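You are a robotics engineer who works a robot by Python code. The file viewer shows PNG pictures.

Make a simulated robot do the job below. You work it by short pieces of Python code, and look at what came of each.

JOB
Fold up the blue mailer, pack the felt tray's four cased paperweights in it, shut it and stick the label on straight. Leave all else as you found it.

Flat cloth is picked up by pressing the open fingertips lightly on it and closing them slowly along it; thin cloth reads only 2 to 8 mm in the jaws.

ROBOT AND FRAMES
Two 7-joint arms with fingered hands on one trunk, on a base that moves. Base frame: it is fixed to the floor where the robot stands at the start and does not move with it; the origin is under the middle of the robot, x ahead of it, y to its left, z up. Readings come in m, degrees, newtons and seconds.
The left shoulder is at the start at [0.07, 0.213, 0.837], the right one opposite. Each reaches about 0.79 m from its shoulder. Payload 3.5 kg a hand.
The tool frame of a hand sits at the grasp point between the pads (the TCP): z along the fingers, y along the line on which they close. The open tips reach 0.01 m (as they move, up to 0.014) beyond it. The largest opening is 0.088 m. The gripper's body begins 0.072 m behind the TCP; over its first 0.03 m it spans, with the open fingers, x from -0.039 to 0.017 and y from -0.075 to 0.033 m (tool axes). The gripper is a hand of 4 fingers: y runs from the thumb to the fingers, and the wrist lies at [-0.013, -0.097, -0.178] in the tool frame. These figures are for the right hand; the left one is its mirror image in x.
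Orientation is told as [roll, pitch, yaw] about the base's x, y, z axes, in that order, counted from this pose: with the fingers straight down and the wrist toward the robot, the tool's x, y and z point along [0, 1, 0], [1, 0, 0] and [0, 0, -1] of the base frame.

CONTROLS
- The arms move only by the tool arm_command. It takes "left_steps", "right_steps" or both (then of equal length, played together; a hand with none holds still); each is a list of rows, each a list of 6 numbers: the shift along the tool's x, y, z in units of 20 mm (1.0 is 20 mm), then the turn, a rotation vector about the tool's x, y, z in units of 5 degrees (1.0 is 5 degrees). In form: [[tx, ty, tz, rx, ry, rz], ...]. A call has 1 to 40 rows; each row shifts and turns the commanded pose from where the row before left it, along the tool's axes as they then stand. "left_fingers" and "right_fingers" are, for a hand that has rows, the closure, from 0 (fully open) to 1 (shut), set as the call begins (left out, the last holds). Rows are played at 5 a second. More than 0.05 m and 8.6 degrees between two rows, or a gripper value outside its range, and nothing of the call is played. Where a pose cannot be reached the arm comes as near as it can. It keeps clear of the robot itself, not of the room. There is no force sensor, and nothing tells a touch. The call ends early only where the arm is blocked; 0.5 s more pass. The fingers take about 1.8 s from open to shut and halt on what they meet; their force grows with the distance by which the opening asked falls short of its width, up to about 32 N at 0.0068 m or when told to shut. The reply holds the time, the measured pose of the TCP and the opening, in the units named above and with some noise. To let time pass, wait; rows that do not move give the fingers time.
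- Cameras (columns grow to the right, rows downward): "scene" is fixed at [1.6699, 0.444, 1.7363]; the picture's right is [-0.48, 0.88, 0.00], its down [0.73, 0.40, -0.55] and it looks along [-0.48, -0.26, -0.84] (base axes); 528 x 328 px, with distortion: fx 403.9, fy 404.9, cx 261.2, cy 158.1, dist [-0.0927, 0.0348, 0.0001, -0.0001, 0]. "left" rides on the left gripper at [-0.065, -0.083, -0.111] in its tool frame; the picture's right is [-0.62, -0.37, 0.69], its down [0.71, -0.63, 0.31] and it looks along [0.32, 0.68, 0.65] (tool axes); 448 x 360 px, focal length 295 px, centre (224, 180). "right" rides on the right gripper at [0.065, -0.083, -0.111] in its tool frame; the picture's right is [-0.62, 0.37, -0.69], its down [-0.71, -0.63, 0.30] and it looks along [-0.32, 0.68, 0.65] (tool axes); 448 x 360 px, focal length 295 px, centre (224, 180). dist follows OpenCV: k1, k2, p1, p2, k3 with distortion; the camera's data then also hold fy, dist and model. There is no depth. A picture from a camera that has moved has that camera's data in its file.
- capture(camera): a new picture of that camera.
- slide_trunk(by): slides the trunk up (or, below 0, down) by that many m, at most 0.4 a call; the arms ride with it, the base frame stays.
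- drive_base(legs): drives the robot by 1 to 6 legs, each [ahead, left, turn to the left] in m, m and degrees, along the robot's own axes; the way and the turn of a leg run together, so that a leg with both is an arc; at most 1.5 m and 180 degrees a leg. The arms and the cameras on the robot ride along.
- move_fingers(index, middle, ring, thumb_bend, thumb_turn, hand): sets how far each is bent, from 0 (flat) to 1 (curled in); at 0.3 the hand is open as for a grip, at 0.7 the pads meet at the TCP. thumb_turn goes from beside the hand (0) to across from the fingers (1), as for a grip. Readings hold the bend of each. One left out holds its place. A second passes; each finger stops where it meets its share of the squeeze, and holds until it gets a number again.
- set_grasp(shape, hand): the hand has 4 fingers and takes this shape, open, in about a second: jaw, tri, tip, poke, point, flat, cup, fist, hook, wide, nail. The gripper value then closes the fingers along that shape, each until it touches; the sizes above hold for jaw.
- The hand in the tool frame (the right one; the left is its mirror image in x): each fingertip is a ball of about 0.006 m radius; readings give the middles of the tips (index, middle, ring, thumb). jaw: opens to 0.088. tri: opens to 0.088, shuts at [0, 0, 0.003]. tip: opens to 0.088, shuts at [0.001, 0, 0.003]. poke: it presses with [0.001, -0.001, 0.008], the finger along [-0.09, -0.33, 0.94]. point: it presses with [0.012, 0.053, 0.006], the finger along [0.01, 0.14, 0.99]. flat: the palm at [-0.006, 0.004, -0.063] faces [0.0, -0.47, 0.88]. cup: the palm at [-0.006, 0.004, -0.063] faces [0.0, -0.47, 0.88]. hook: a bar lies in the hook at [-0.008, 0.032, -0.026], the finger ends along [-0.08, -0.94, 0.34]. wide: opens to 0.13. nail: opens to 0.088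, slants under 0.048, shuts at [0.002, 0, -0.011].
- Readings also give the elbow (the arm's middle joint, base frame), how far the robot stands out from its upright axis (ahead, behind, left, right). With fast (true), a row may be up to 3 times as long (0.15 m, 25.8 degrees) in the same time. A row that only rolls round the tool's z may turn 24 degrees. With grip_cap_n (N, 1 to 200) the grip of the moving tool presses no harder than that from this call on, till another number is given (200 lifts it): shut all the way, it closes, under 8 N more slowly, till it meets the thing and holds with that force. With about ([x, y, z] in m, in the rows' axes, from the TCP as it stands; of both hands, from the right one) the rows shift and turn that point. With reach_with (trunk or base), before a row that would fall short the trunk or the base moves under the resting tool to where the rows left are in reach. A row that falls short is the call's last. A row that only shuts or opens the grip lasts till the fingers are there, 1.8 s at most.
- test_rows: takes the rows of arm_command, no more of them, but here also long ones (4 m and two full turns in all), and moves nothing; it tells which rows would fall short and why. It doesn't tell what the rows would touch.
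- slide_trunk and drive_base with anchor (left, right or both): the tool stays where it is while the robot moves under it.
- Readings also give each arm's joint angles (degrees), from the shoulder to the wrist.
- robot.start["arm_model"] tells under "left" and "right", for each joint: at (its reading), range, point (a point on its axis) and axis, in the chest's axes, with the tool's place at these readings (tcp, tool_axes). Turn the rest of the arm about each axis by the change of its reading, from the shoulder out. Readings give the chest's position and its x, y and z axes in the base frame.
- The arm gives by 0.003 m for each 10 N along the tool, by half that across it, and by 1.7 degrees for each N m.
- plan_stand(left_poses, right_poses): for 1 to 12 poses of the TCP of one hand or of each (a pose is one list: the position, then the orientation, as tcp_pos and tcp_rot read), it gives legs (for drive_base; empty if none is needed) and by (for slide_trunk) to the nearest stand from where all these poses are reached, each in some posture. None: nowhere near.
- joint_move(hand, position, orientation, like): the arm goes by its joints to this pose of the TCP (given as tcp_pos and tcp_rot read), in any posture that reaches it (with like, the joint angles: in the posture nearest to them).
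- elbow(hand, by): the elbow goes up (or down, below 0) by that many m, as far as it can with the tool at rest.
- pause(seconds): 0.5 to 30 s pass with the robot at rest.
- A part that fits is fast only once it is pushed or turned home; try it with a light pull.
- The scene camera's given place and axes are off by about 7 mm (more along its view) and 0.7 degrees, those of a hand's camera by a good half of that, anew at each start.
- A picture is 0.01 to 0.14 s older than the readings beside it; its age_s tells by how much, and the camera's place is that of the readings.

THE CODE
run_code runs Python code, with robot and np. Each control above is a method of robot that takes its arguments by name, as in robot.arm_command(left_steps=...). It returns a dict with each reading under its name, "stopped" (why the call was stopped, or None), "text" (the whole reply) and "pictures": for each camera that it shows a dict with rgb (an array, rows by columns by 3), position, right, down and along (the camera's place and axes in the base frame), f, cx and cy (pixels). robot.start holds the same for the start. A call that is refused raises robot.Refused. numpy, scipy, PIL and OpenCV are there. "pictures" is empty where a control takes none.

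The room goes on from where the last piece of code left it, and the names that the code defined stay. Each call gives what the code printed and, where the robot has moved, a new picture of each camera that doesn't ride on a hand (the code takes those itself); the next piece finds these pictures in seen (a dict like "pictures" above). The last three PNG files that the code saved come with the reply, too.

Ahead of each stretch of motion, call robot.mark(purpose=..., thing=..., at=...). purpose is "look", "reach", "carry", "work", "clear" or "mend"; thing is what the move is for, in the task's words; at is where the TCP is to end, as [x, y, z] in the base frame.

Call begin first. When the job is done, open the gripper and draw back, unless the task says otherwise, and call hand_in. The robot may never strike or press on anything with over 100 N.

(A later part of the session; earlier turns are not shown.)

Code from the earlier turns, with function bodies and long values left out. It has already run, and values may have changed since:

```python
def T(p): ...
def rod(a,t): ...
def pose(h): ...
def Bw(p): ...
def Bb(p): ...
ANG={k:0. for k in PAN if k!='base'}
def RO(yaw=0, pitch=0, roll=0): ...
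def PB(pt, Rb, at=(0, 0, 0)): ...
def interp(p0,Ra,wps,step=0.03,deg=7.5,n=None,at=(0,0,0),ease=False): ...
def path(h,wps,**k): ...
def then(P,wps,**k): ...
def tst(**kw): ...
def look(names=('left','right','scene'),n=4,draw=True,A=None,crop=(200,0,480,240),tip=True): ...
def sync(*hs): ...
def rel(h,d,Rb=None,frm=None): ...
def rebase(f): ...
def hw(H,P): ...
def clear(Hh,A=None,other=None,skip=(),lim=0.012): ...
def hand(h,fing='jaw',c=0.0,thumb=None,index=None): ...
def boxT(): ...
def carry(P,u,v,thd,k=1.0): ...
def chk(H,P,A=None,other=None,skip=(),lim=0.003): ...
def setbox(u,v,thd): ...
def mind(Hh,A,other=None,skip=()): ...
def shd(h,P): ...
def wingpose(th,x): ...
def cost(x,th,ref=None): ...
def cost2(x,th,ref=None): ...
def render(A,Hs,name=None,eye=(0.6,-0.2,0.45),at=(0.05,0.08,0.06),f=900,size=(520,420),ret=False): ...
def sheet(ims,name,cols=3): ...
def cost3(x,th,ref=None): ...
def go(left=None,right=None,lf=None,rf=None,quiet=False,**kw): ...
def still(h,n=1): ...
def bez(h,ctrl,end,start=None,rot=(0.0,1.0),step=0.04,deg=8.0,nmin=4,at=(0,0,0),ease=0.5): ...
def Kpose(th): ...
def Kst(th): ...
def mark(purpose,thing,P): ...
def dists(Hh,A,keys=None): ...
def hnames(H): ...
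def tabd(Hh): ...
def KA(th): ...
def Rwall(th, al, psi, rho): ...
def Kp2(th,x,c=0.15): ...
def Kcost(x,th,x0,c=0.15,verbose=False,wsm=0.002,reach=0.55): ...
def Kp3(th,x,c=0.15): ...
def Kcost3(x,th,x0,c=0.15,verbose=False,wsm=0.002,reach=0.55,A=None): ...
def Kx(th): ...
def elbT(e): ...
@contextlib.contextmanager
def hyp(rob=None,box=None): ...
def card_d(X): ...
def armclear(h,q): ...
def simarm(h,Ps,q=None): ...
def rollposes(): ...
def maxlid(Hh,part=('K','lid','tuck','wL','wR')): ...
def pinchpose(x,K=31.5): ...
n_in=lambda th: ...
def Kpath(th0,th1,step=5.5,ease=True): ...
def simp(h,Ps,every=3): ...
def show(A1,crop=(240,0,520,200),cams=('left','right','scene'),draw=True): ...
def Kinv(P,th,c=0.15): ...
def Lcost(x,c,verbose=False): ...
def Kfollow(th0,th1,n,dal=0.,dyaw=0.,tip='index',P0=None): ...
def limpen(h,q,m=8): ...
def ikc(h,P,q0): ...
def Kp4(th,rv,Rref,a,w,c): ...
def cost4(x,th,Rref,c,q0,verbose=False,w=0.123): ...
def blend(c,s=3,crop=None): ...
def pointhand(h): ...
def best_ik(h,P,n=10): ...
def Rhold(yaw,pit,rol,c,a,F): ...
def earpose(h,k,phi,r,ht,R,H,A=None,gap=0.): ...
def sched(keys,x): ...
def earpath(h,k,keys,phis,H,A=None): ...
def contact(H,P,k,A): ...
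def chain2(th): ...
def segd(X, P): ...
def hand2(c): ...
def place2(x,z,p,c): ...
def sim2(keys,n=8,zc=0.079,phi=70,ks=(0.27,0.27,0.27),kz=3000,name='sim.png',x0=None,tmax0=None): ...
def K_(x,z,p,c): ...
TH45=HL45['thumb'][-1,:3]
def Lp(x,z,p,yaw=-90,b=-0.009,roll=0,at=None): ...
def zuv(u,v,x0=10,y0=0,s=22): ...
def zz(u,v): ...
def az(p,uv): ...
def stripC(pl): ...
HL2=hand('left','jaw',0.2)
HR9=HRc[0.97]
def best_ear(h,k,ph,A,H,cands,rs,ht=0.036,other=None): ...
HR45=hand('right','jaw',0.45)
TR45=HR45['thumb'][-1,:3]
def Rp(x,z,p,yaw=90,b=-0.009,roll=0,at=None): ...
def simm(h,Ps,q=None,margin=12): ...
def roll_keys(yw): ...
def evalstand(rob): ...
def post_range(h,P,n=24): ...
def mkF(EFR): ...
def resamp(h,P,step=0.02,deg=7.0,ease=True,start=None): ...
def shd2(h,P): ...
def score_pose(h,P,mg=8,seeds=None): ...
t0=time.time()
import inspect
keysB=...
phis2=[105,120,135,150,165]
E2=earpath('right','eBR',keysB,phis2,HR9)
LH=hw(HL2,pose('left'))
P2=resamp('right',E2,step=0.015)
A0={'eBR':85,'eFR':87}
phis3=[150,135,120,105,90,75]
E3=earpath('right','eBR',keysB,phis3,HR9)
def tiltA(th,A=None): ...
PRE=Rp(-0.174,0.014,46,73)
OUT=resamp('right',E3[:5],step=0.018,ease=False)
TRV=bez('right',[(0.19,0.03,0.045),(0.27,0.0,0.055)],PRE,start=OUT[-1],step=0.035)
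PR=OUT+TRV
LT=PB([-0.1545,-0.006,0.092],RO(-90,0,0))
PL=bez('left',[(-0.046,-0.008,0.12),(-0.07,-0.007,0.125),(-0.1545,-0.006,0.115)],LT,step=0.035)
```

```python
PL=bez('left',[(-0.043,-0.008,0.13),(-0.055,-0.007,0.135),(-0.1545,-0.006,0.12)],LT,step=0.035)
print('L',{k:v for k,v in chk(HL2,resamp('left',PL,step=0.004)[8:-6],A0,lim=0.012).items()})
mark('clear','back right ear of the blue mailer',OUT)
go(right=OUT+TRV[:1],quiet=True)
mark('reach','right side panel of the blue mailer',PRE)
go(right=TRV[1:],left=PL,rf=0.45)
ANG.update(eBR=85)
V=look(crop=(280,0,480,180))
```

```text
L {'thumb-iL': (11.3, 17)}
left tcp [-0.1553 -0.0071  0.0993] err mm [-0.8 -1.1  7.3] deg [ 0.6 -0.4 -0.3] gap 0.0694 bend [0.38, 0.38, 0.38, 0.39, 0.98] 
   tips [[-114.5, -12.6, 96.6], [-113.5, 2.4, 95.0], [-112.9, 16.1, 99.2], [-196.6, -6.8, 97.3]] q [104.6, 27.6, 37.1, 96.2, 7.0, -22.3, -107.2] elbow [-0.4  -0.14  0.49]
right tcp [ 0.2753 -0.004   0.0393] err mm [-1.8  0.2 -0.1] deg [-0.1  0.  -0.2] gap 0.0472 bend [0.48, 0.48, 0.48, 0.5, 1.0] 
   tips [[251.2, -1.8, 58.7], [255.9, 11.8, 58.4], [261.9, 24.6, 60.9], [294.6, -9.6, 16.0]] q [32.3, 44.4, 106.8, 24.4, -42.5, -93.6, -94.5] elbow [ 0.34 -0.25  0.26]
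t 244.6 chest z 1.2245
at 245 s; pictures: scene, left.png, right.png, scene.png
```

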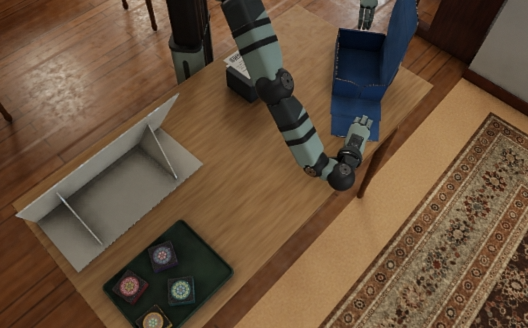

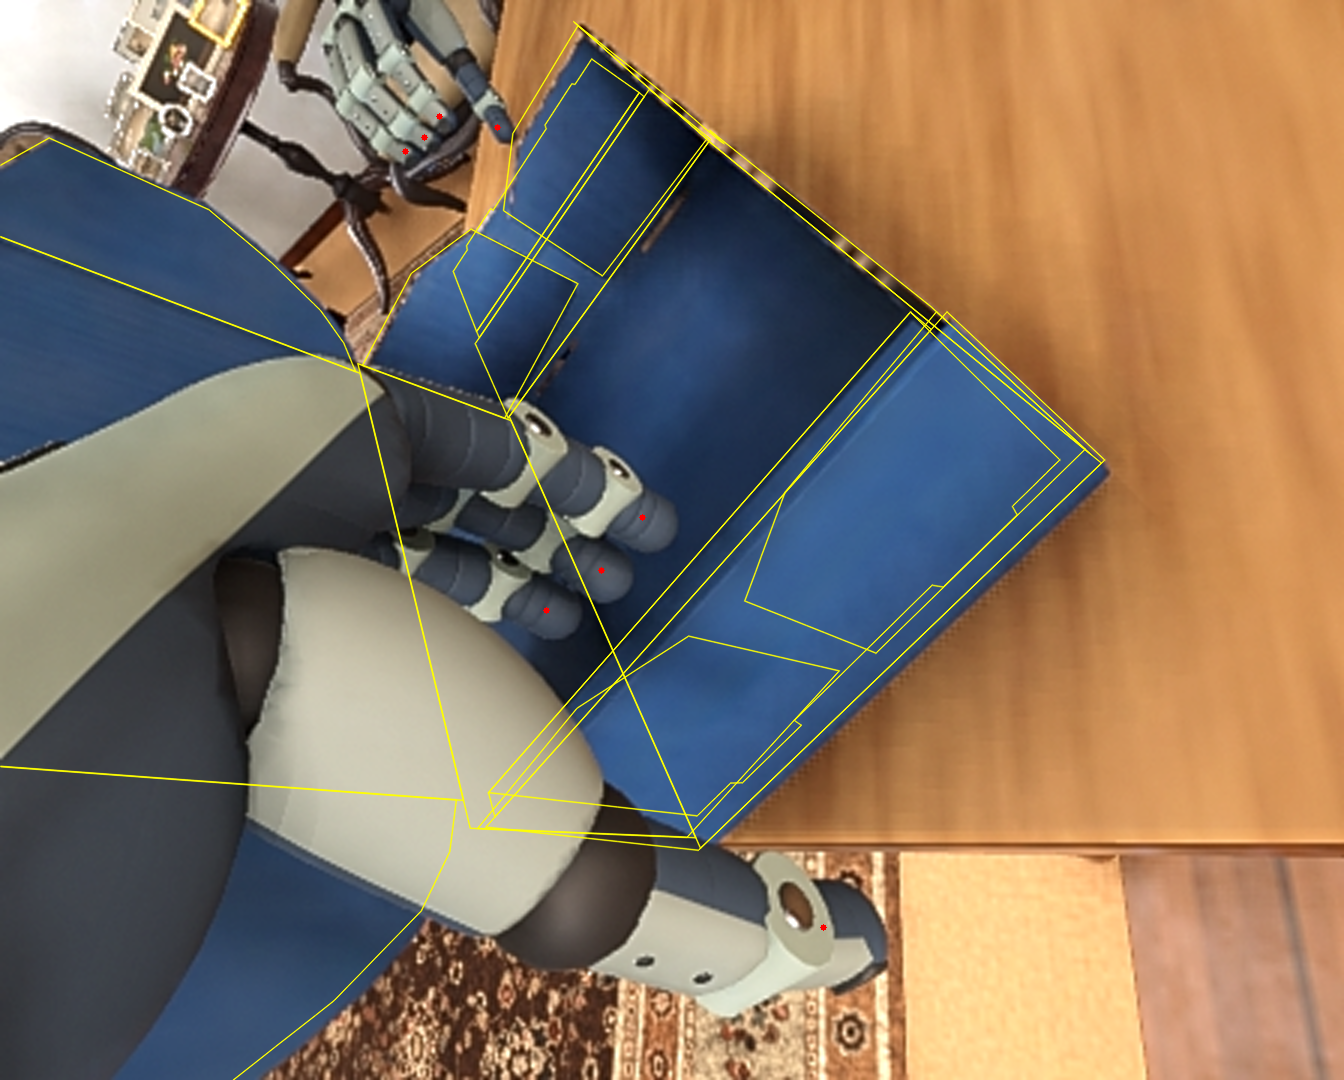

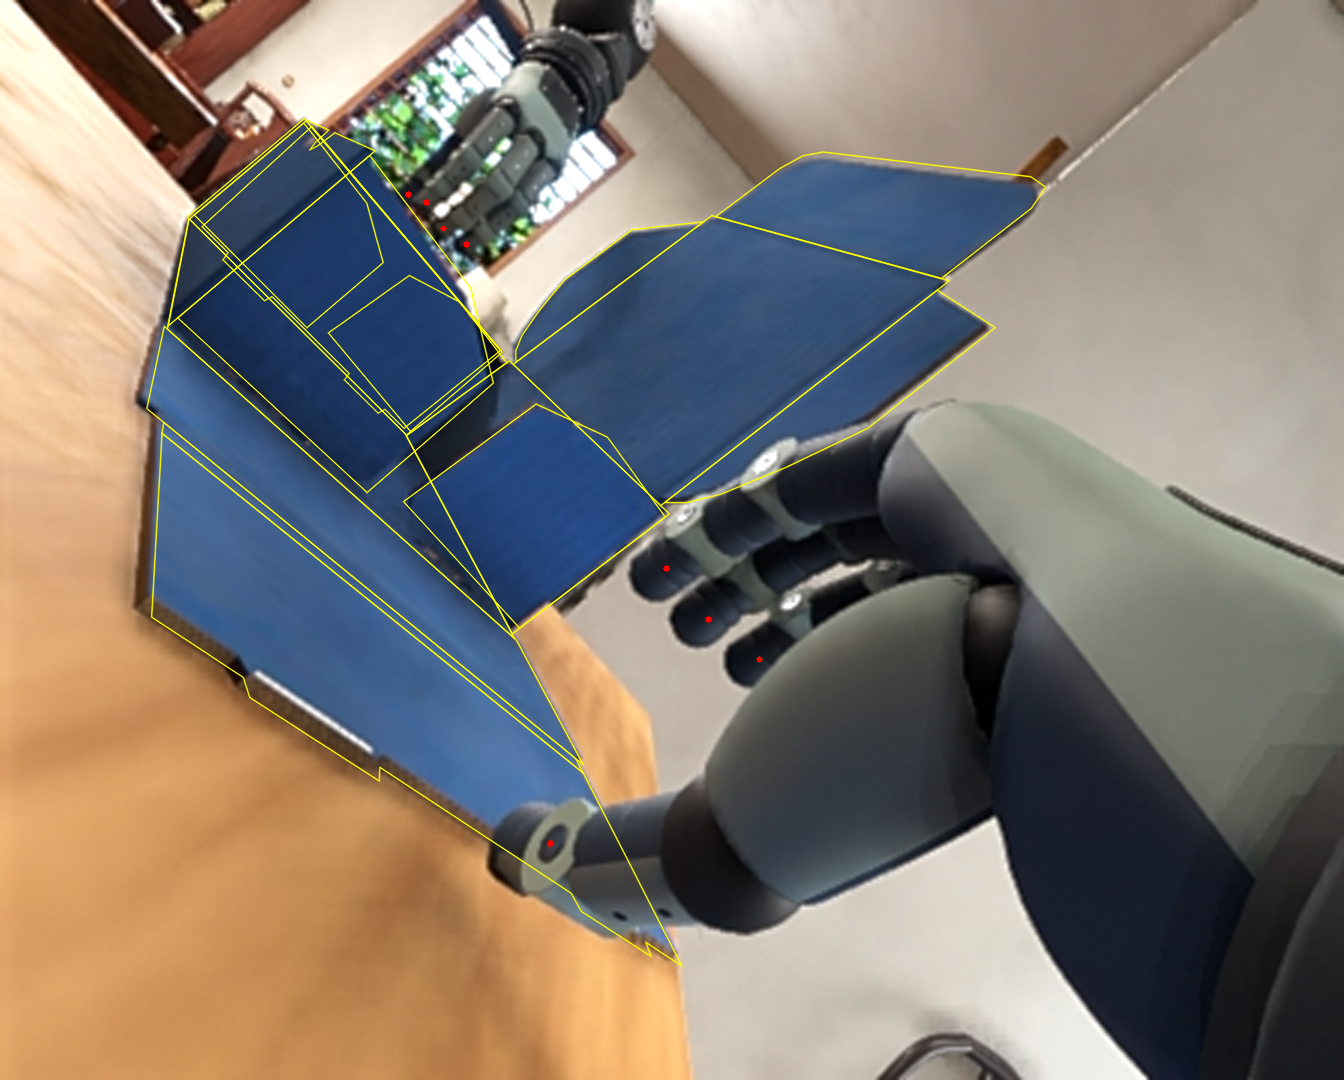

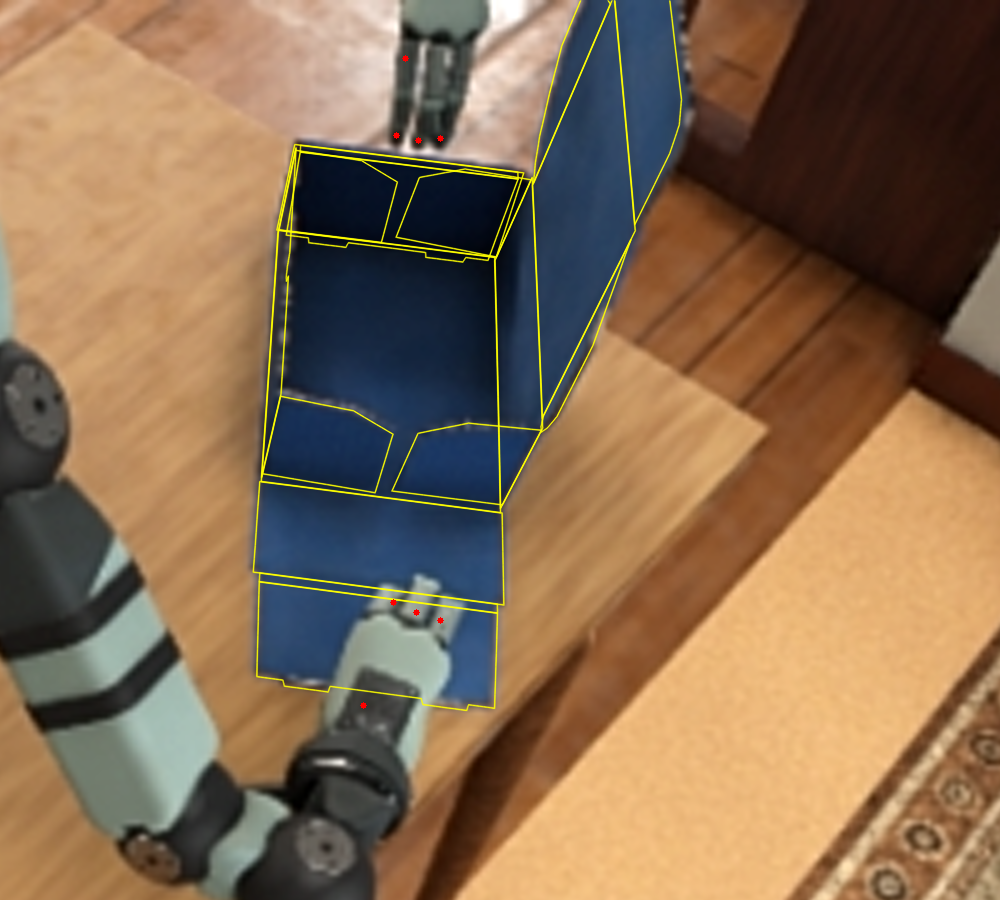

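```python
sync('left')
a0=-0.1568
PD=path('left',[PB([a0,-0.007,0.0825],RO(-90,0,0))],n=3,ease=True)
mark('work','tilt the blue mailer to get under its right side panel',PD)
go(left=PD)
```

```text
left tcp [-0.1541 -0.0067  0.0873] err mm [2.7 0.3 4.8] deg [ 0.2 -0.5  0.1] gap 0.0688 bend [0.38, 0.38, 0.38, 0.39, 0.98] 
   tips [[-113.3, -11.9, 84.7], [-113.4, 3.4, 84.9], [-112.0, 16.8, 87.1], [-195.4, -6.7, 85.2]] q [102.5, 27.0, 36.8, 94.3, 5.9, -22.3, -107.3] elbow [-0.4  -0.14  0.48]
right tcp [ 0.2752 -0.0054  0.0389] err mm [-1.9 -1.2 -0.5] deg [-0.1  0.1 -0.1] gap 0.0472 bend [0.48, 0.48, 0.48, 0.5, 1.0] 
   tips [[251.2, -3.3, 58.4], [255.8, 10.4, 58.0], [261.8, 23.2, 60.5], [294.5, -10.9, 15.5]] q [32.3, 44.3, 106.8, 24.2, -42.3, -93.7, -94.6] elbow [ 0.34 -0.25  0.26]
t 245.4 chest z 1.2255
at 245 s; pictures: scene
```

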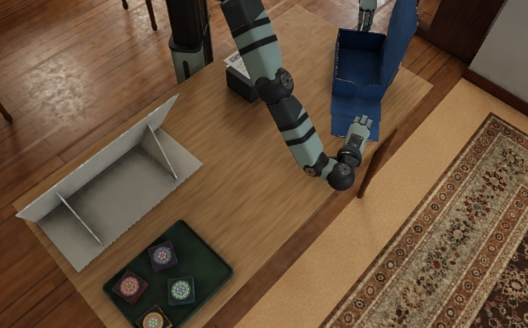

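```python
PT=path('left',[rel('left',[-0.011,0,0.0005])],n=4,ease=True)
go(left=PT)
V=look(A=tiltA(7),crop=(280,0,480,180))
```

```text
left tcp [-0.1657 -0.0065  0.0877] err mm [2.1 0.5 4.7] deg [ 0.1 -0.8  0.2] gap 0.0699 bend [0.38, 0.36, 0.38, 0.39, 0.98] 
   tips [[-124.8, -11.7, 85.4], [-122.9, 2.5, 85.3], [-123.6, 17.0, 87.7], [-207.0, -6.6, 85.4]] q [102.8, 28.3, 35.9, 94.2, 5.4, -23.4, -108.4] elbow [-0.4  -0.14  0.48]
right tcp [ 0.2749 -0.0045  0.0389] err mm [-2.2 -0.3 -0.5] deg [-0.1  0.1 -0.1] gap 0.0472 bend [0.48, 0.48, 0.48, 0.5, 1.0] 
   tips [[250.8, -2.4, 58.4], [255.5, 11.2, 58.0], [261.4, 24.1, 60.5], [294.2, -10.1, 15.5]] q [32.4, 44.3, 106.8, 24.3, -42.4, -93.6, -94.6] elbow [ 0.34 -0.25  0.26]
t 246.7 chest z 1.2249
at 247 s; pictures: scene, left.png, right.png, scene.png
```

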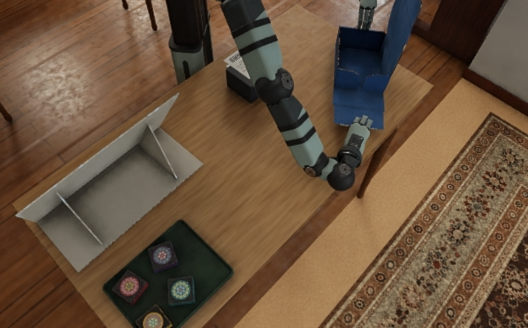

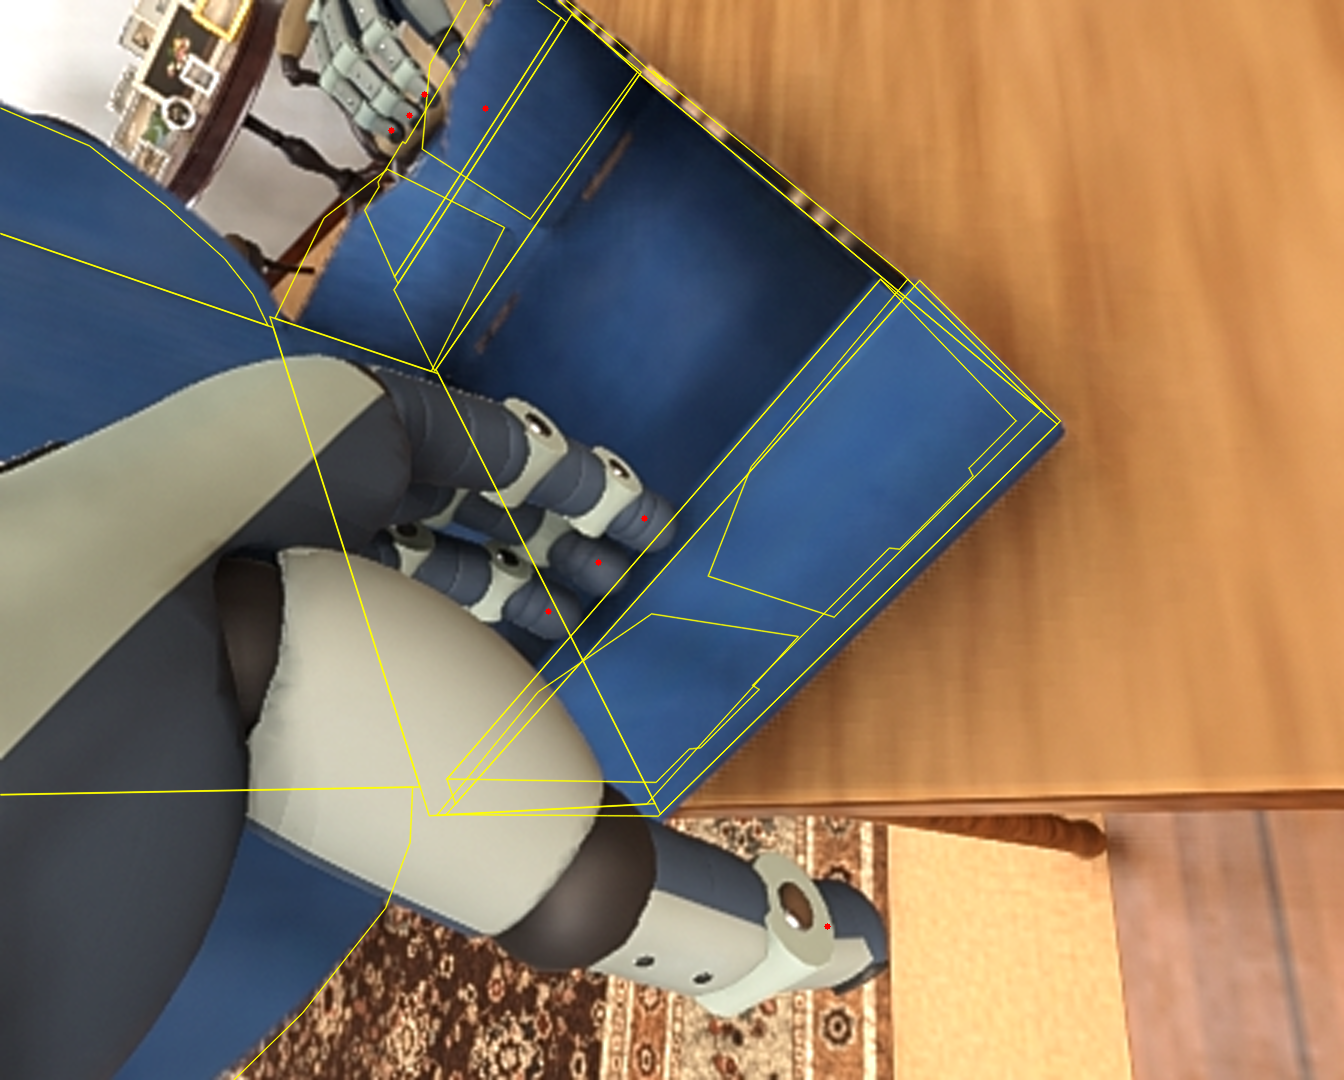

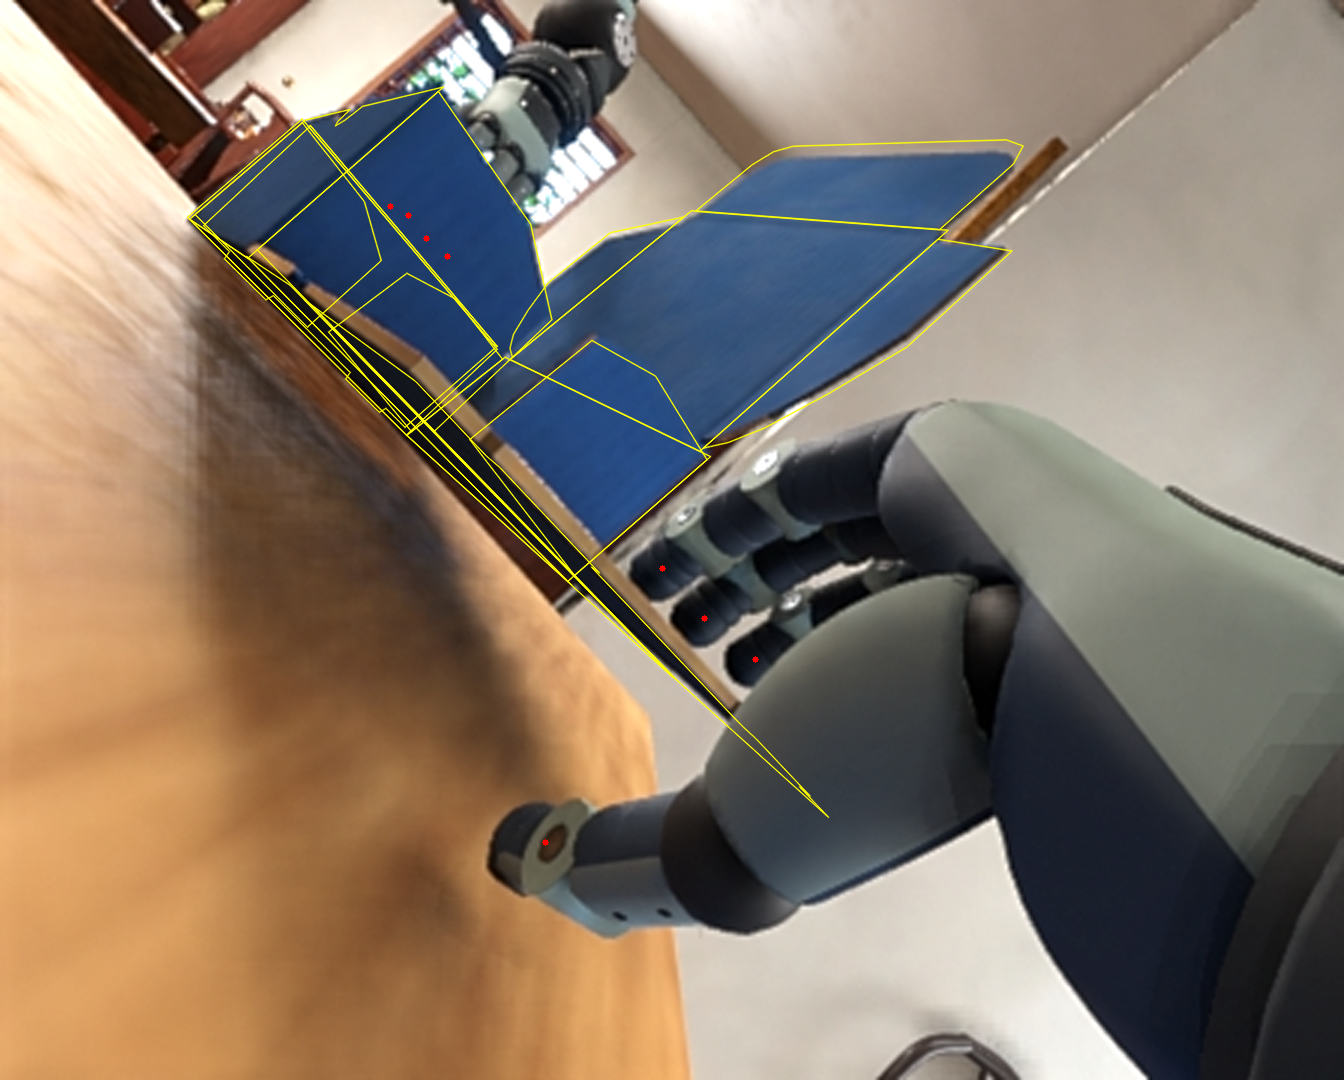

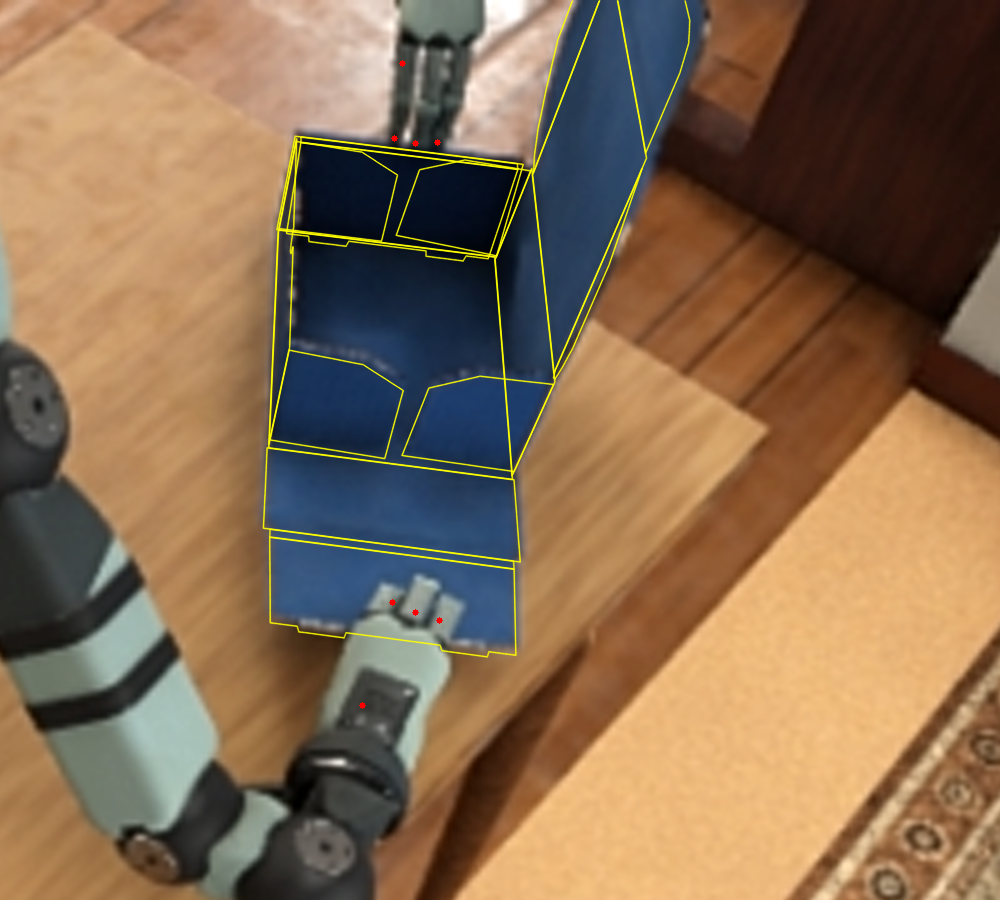

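```python
UN=Rp(-0.136,0.018,49,78)
PRr=path('right',[UN],n=4,ease=True)
PLl=still('left',2)+path('left',[PB([a0+0.001,-0.007,0.083],RO(-90,0,0))],n=4,ease=True)
LB=PB([-0.046,-0.008,0.005],RO(-90,0,0))
PL2=bez('left',[(-0.155,-0.007,0.125),(-0.055,-0.007,0.135),(-0.040,-0.008,0.13)],PB([-0.045,-0.008,0.02],RO(-90,0,0)),start=PLl[-1],step=0.035)
PL2=then(PL2,[LB],n=2)
print('L',chk(HL2,resamp('left',PL2,step=0.004,start=PLl[-1])[6:-8],lim=0.012))
KR=[(-0.130,0.025,52,79),(-0.117,0.062,57,81),(-0.095,0.092,63,83),(-0.067,0.112,68,84),(-0.022,0.121,75,85),(0.001,0.112,77,85),(0.001,0.106,86,84),(0,0.096,88,84),(-0.002,0.086,84,84),(-0.005,0.080,70,86),(-0.008,0.075,54,88),(-0.008,0.069,36,90),(-0.008,0.066,20,90),(-0.0085,0.052,0,90),(-0.0085,0.036,0,90)]
RK=[Rp(*k) for k in KR]
print([round(shd2('right',P),3) for P in [UN]+RK])
RR=interp(*UN,RK,step=0.02,deg=7,at=TR45)
print(len(RR));tst(right=PRr+RR);tst(left=PLl+PL2)
print(chk(HR45,RR,other=hw(HL2,LB),skip=('oR','sR','iR'),lim=0.012))
```

```text
L {'index-sL': (11.5, 0), 'middle-sL': (10.6, 0), 'middle-iL': (11.4, 0), 'middle-base': (12.0, 52)}
[np.float64(0.571), np.float64(0.573), np.float64(0.56), np.float64(0.55), np.float64(0.539), np.float64(0.533), np.float64(0.536), np.float64(0.558), np.float64(0.569), np.float64(0.568), np.float64(0.546), np.float64(0.519), np.float64(0.487), np.float64(0.459), np.float64(0.441), np.float64(0.449)]
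25
every row is in reach
every row is in reach
{'wrist-table': (2.1, 11), 'thumb-eFR': (0.3, 22), 'thumb-eBR': (10.1, 24)}
at 247 s; pictures: scene
```

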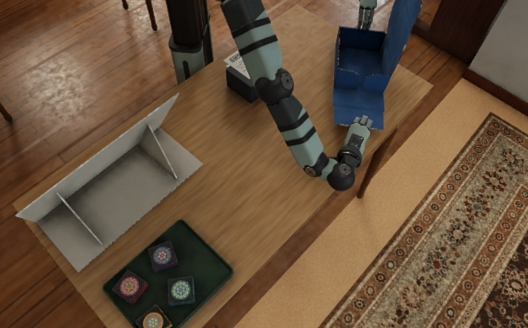

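```python
print({k:v.round(3).tolist() for k,v in HR45.items() if k in('wrist','cam')})
for k,P in zip(KR,RK):
    H=hw(HR45,P);w=Bb(P[0]+P[1]@np.array([-0.013,-0.097,-0.178]));print(k,'wrist',w.round(3),T(Bw(w))[:2].round(3),'min',{n:round((v[:,2]-v[:,3]).min(),3) for n,v in H.items() if n in('wrist','cam')})
```

```text
{'wrist': [[-0.013, -0.046, -0.111, 0.03], [-0.013, -0.054, -0.122, 0.03], [-0.013, -0.062, -0.132, 0.03], [-0.013, -0.071, -0.144, 0.032], [-0.013, -0.08, -0.155, 0.033], [-0.013, -0.088, -0.166, 0.034], [-0.013, -0.097, -0.178, 0.036]], 'cam': [[-0.013, -0.058, -0.126, 0.006], [-0.008, -0.06, -0.126, 0.006], [-0.004, -0.062, -0.125, 0.006], [0.001, -0.063, -0.125, 0.006], [0.005, -0.065, -0.124, 0.006], [0.01, -0.067, -0.124, 0.006], [0.014, -0.069, -0.123, 0.006], [0.019, -0.07, -0.123, 0.006], [0.023, -0.072, -0.122, 0.006], [0.028, -0.074, -0.122, 0.006], [0.032, -0.076, -0.122, 0.006], [0.036, -0.078, -0.121, 0.006], [0.041, -0.079, -0.121, 0.006], [0.046, -0.081, -0.12, 0.006], [0.05, -0.083, -0.12, 0.006], [0.054, -0.085, -0.119, 0.006], [0.059, -0.086, -0.119, 0.006], [0.064, -0.088, -0.118, 0.006], [0.068, -0.09, -0.118, 0.006], [0.071, -0.094, -0.123, 0.018]]}
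(-0.13, 0.025, 52, 79) wrist [ 0.434 -0.032  0.085] [0.505 0.607] min {'wrist': np.float64(0.049), 'cam': np.float64(0.036)}
(-0.117, 0.062, 57, 81) wrist [ 0.426 -0.026  0.106] [0.495 0.607] min {'wrist': np.float64(0.07), 'cam': np.float64(0.06)}
(-0.095, 0.092, 63, 83) wrist [ 0.408 -0.02   0.115] [0.477 0.602] min {'wrist': np.float64(0.079), 'cam': np.float64(0.075)}
(-0.067, 0.112, 68, 84) wrist [ 0.382 -0.017  0.118] [0.453 0.59 ] min {'wrist': np.float64(0.082), 'cam': np.float64(0.083)}
(-0.022, 0.121, 75, 85) wrist [ 0.336 -0.013  0.104] [0.414 0.567] min {'wrist': np.float64(0.068), 'cam': np.float64(0.074)}
(0.001, 0.112, 77, 85) wrist [ 0.312 -0.013  0.088] [0.394 0.554] min {'wrist': np.float64(0.052), 'cam': np.float64(0.06)}
(0.001, 0.106, 86, 84) wrist [ 0.306 -0.016  0.052] [0.391 0.548] min {'wrist': np.float64(0.016), 'cam': np.float64(0.033)}
(0, 0.096, 88, 84) wrist [ 0.305 -0.016  0.035] [0.39  0.547] min {'wrist': np.float64(-0.001), 'cam': np.float64(0.018)}
(-0.002, 0.086, 84, 84) wrist [ 0.311 -0.016  0.038] [0.395 0.55 ] min {'wrist': np.float64(0.002), 'cam': np.float64(0.017)}
(-0.005, 0.08, 70, 86) wrist [ 0.32 -0.01  0.08] [0.399 0.561] min {'wrist': np.float64(0.044), 'cam': np.float64(0.046)}
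(-0.008, 0.075, 54, 88) wrist [ 0.315 -0.003  0.129] [0.391 0.564] min {'wrist': np.float64(0.093), 'cam': np.float64(0.081)}
(-0.008, 0.069, 36, 90) wrist [0.289 0.004 0.178] [0.366 0.554] min {'wrist': np.float64(0.124), 'cam': np.float64(0.117)}
(-0.008, 0.066, 20, 90) wrist [0.253 0.004 0.216] [0.336 0.534] min {'wrist': np.float64(0.14), 'cam': np.float64(0.147)}
(-0.0085, 0.052, 0, 90) wrist [0.195 0.004 0.236] [0.288 0.501] min {'wrist': np.float64(0.139), 'cam': np.float64(0.163)}
(-0.0085, 0.036, 0, 90) wrist [0.195 0.004 0.22 ] [0.288 0.501] min {'wrist': np.float64(0.123), 'cam': np.float64(0.147)}
at 247 s; pictures: none, as the robot has not moved
```

```python
import time
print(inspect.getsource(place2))
k0=[(-0.136,0.018,49),(-0.130,0.025,52),(-0.117,0.062,57),(-0.095,0.092,63),(-0.067,0.112,68),(-0.022,0.121,75),(0.001,0.112,77)]
k1=[(0.002,0.106,82),(0.002,0.096,81),(-0.001,0.086,78),(-0.005,0.080,68),(-0.008,0.075,54),(-0.008,0.069,36),(-0.008,0.066,20),(-0.0085,0.052,0),(-0.0085,0.036,0)]
t0=time.time();sim2([(-0.136,-0.008,49)]+k0[0:]+k1,n=3,phi=86,name='sim.png');print(time.time()-t0)
```

```text
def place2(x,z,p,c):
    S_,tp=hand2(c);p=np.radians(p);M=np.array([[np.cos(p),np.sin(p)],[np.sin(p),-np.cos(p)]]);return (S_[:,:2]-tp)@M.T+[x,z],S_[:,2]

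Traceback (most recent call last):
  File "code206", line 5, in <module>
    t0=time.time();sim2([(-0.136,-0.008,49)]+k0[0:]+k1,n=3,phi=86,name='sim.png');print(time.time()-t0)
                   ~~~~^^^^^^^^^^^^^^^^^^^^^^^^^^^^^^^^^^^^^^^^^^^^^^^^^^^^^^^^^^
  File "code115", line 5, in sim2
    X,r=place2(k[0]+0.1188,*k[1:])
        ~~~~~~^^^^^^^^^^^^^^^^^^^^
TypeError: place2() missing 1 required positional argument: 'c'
at 247 s; pictures: none, as the robot has not moved
```

```python
cv=lambda K:[(x-0.1188,z,p,0.45) for x,z,p in K]
t0=time.time();sim2(cv([(-0.136,-0.008,49)]+k0+k1),n=3,phi=86,name='sim.png');print(time.time()-t0)
```

```text
[-0.255, -0.008, 49.0, 0.45] [3. 2. 2.] ear 0.5 -0.0 tip [-156.3   14.5]
[-0.255, 0.018, 49.0, 0.45] [8. 5. 4.] ear 0.5 -0.0 tip [-152.5   36.1]
[-0.249, 0.025, 52.0, 0.45] [10.  6.  5.] ear 0.5 -0.0 tip [-150.    44.6]
[-0.236, 0.062, 57.0, 0.45] [27.  5.  5.] ear 0.5 -0.0 tip [-132.9   83.7]
[-0.214, 0.092, 63.0, 0.45] [41.  8.  7.] ear 0.5 -0.0 tip [-103.   117.9]
[-0.186, 0.112, 68.0, 0.45] [54. 11. 10.] ear 0.5 -0.0 tip [-66.9 140.5]
[-0.141, 0.121, 75.0, 0.45] [74. 14. 12.] ear 0.5 0.0 tip [ -8.6 154. ]
[-0.118, 0.112, 77.0, 0.45] [87. 13. 11.] ear 1.0 0.0 tip [ 25.  152.7]
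[-0.117, 0.106, 82.0, 0.45] [90. 12.  9.] ear 2.7 -0.0 tip [ 28. 153.]
[-0.117, 0.096, 81.0, 0.45] [93. 10.  6.] ear 6.6 0.0 tip [ 29.1 154. ]
[-0.12, 0.086, 78.0, 0.45] [93.  7.  3.] ear 7.2 0.0 tip [ 23.2 155.8]
[-0.124, 0.08, 68.0, 0.45] [91. 12. 10.] ear 4.8 -0.0 tip [ 33.9 151.5]
[-0.127, 0.075, 54.0, 0.45] [90. 29. 12.] ear 3.5 0.0 tip [ 51.9 139.3]
[-0.127, 0.069, 36.0, 0.45] [90. 48. 20.] ear 5.3 0.1 tip [ 74.6 109.3]
[-0.127, 0.066, 20.0, 0.45] [90. 49. 44.] ear 5.1 0.1 tip [79.8 76.4]
[-0.127, 0.052, 0.0, 0.45] [88. 65. 65.] ear 3.7 1.0 tip [62.9 32.5]
[-0.127, 0.036, 0.0, 0.45] [87. 69. 71.] ear 2.1 0.8 tip [53.5 23.6]
8.132252216339111
at 247 s; pictures: sim.png
```

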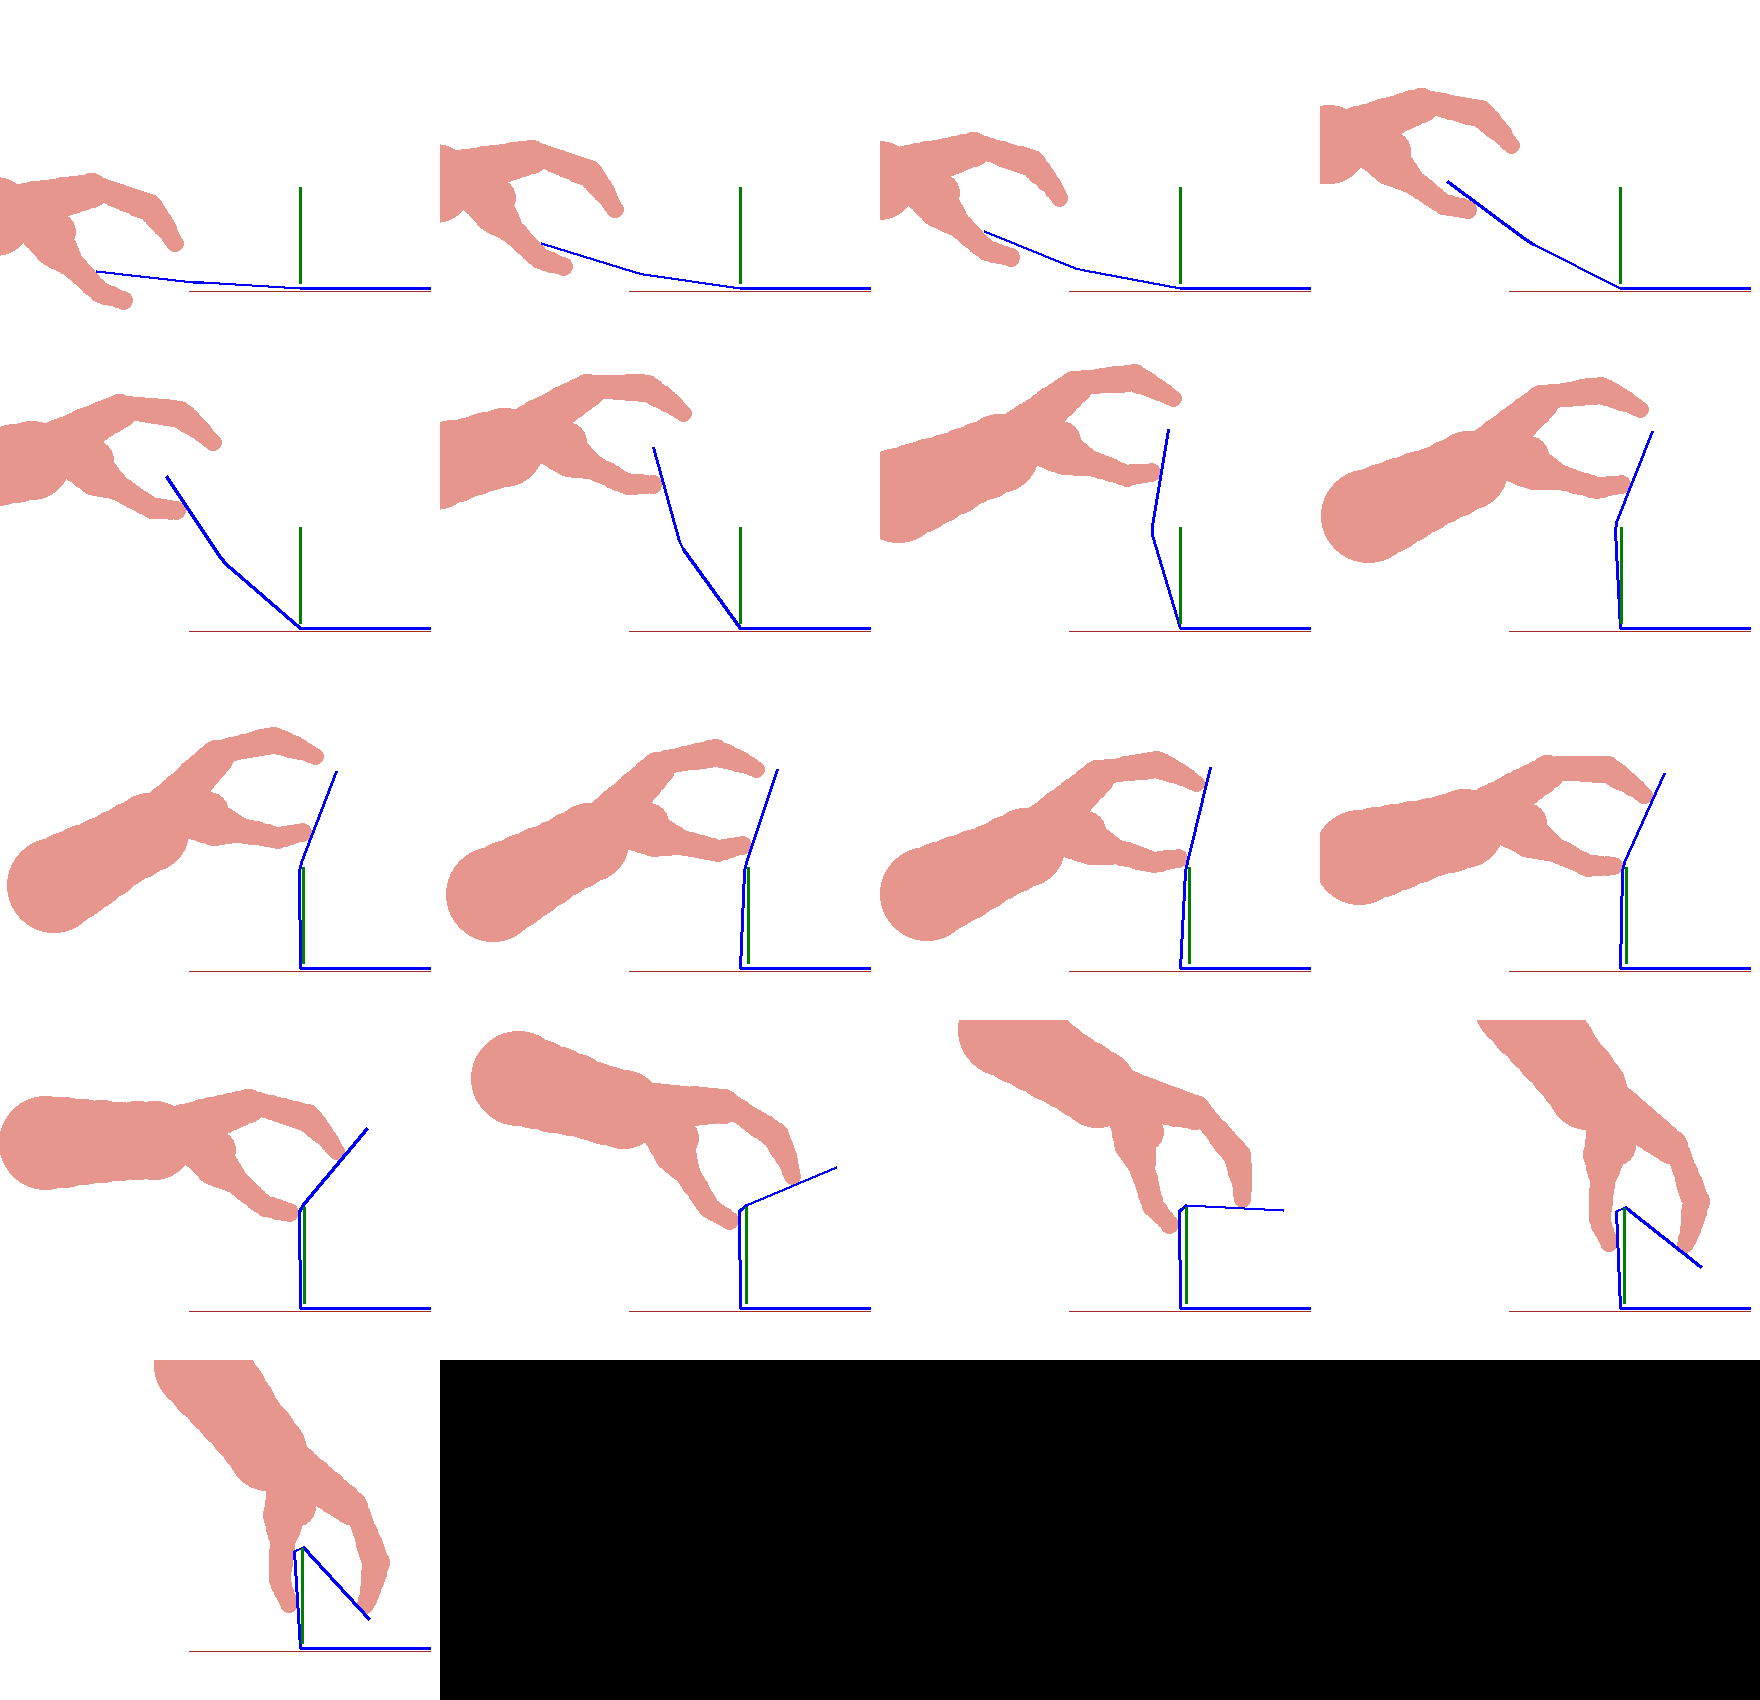

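```python
mark('reach','right side panel of the blue mailer',UN)
go(right=PRr,left=PLl+PL2)
V=look(A={'oR':8,'sR':5,'iR':4},crop=(280,0,480,180))
```

```text
left tcp [-0.0441 -0.0082  0.0128] err mm [ 1.9 -0.2  7.8] deg [ 0.3 -0.6  0.1] gap 0.0684 bend [0.38, 0.39, 0.38, 0.39, 0.98] 
   tips [[-3.3, -13.4, 10.3], [-4.5, -0.4, 10.5], [-2.0, 15.3, 12.8], [-86.6, -7.9, 10.0]] q [87.2, 8.4, 40.7, 77.6, 3.4, -16.6, -101.2] elbow [-0.3  -0.11  0.41]
right tcp [ 0.2385 -0.008   0.0433] err mm [-1.6 -2.2 -0.9] deg [-0.2  0.1 -0.2] gap 0.0479 bend [0.48, 0.48, 0.48, 0.49, 1.0] 
   tips [[215.4, -8.2, 64.0], [218.9, 5.8, 63.6], [223.8, 19.0, 65.9], [257.0, -11.7, 18.9]] q [33.3, 42.5, 105.0, 27.5, -43.5, -94.3, -94.0] elbow [ 0.33 -0.24  0.25]
t 251.0 chest z 1.2265
at 251 s; pictures: scene, left.png, right.png, scene.png
```

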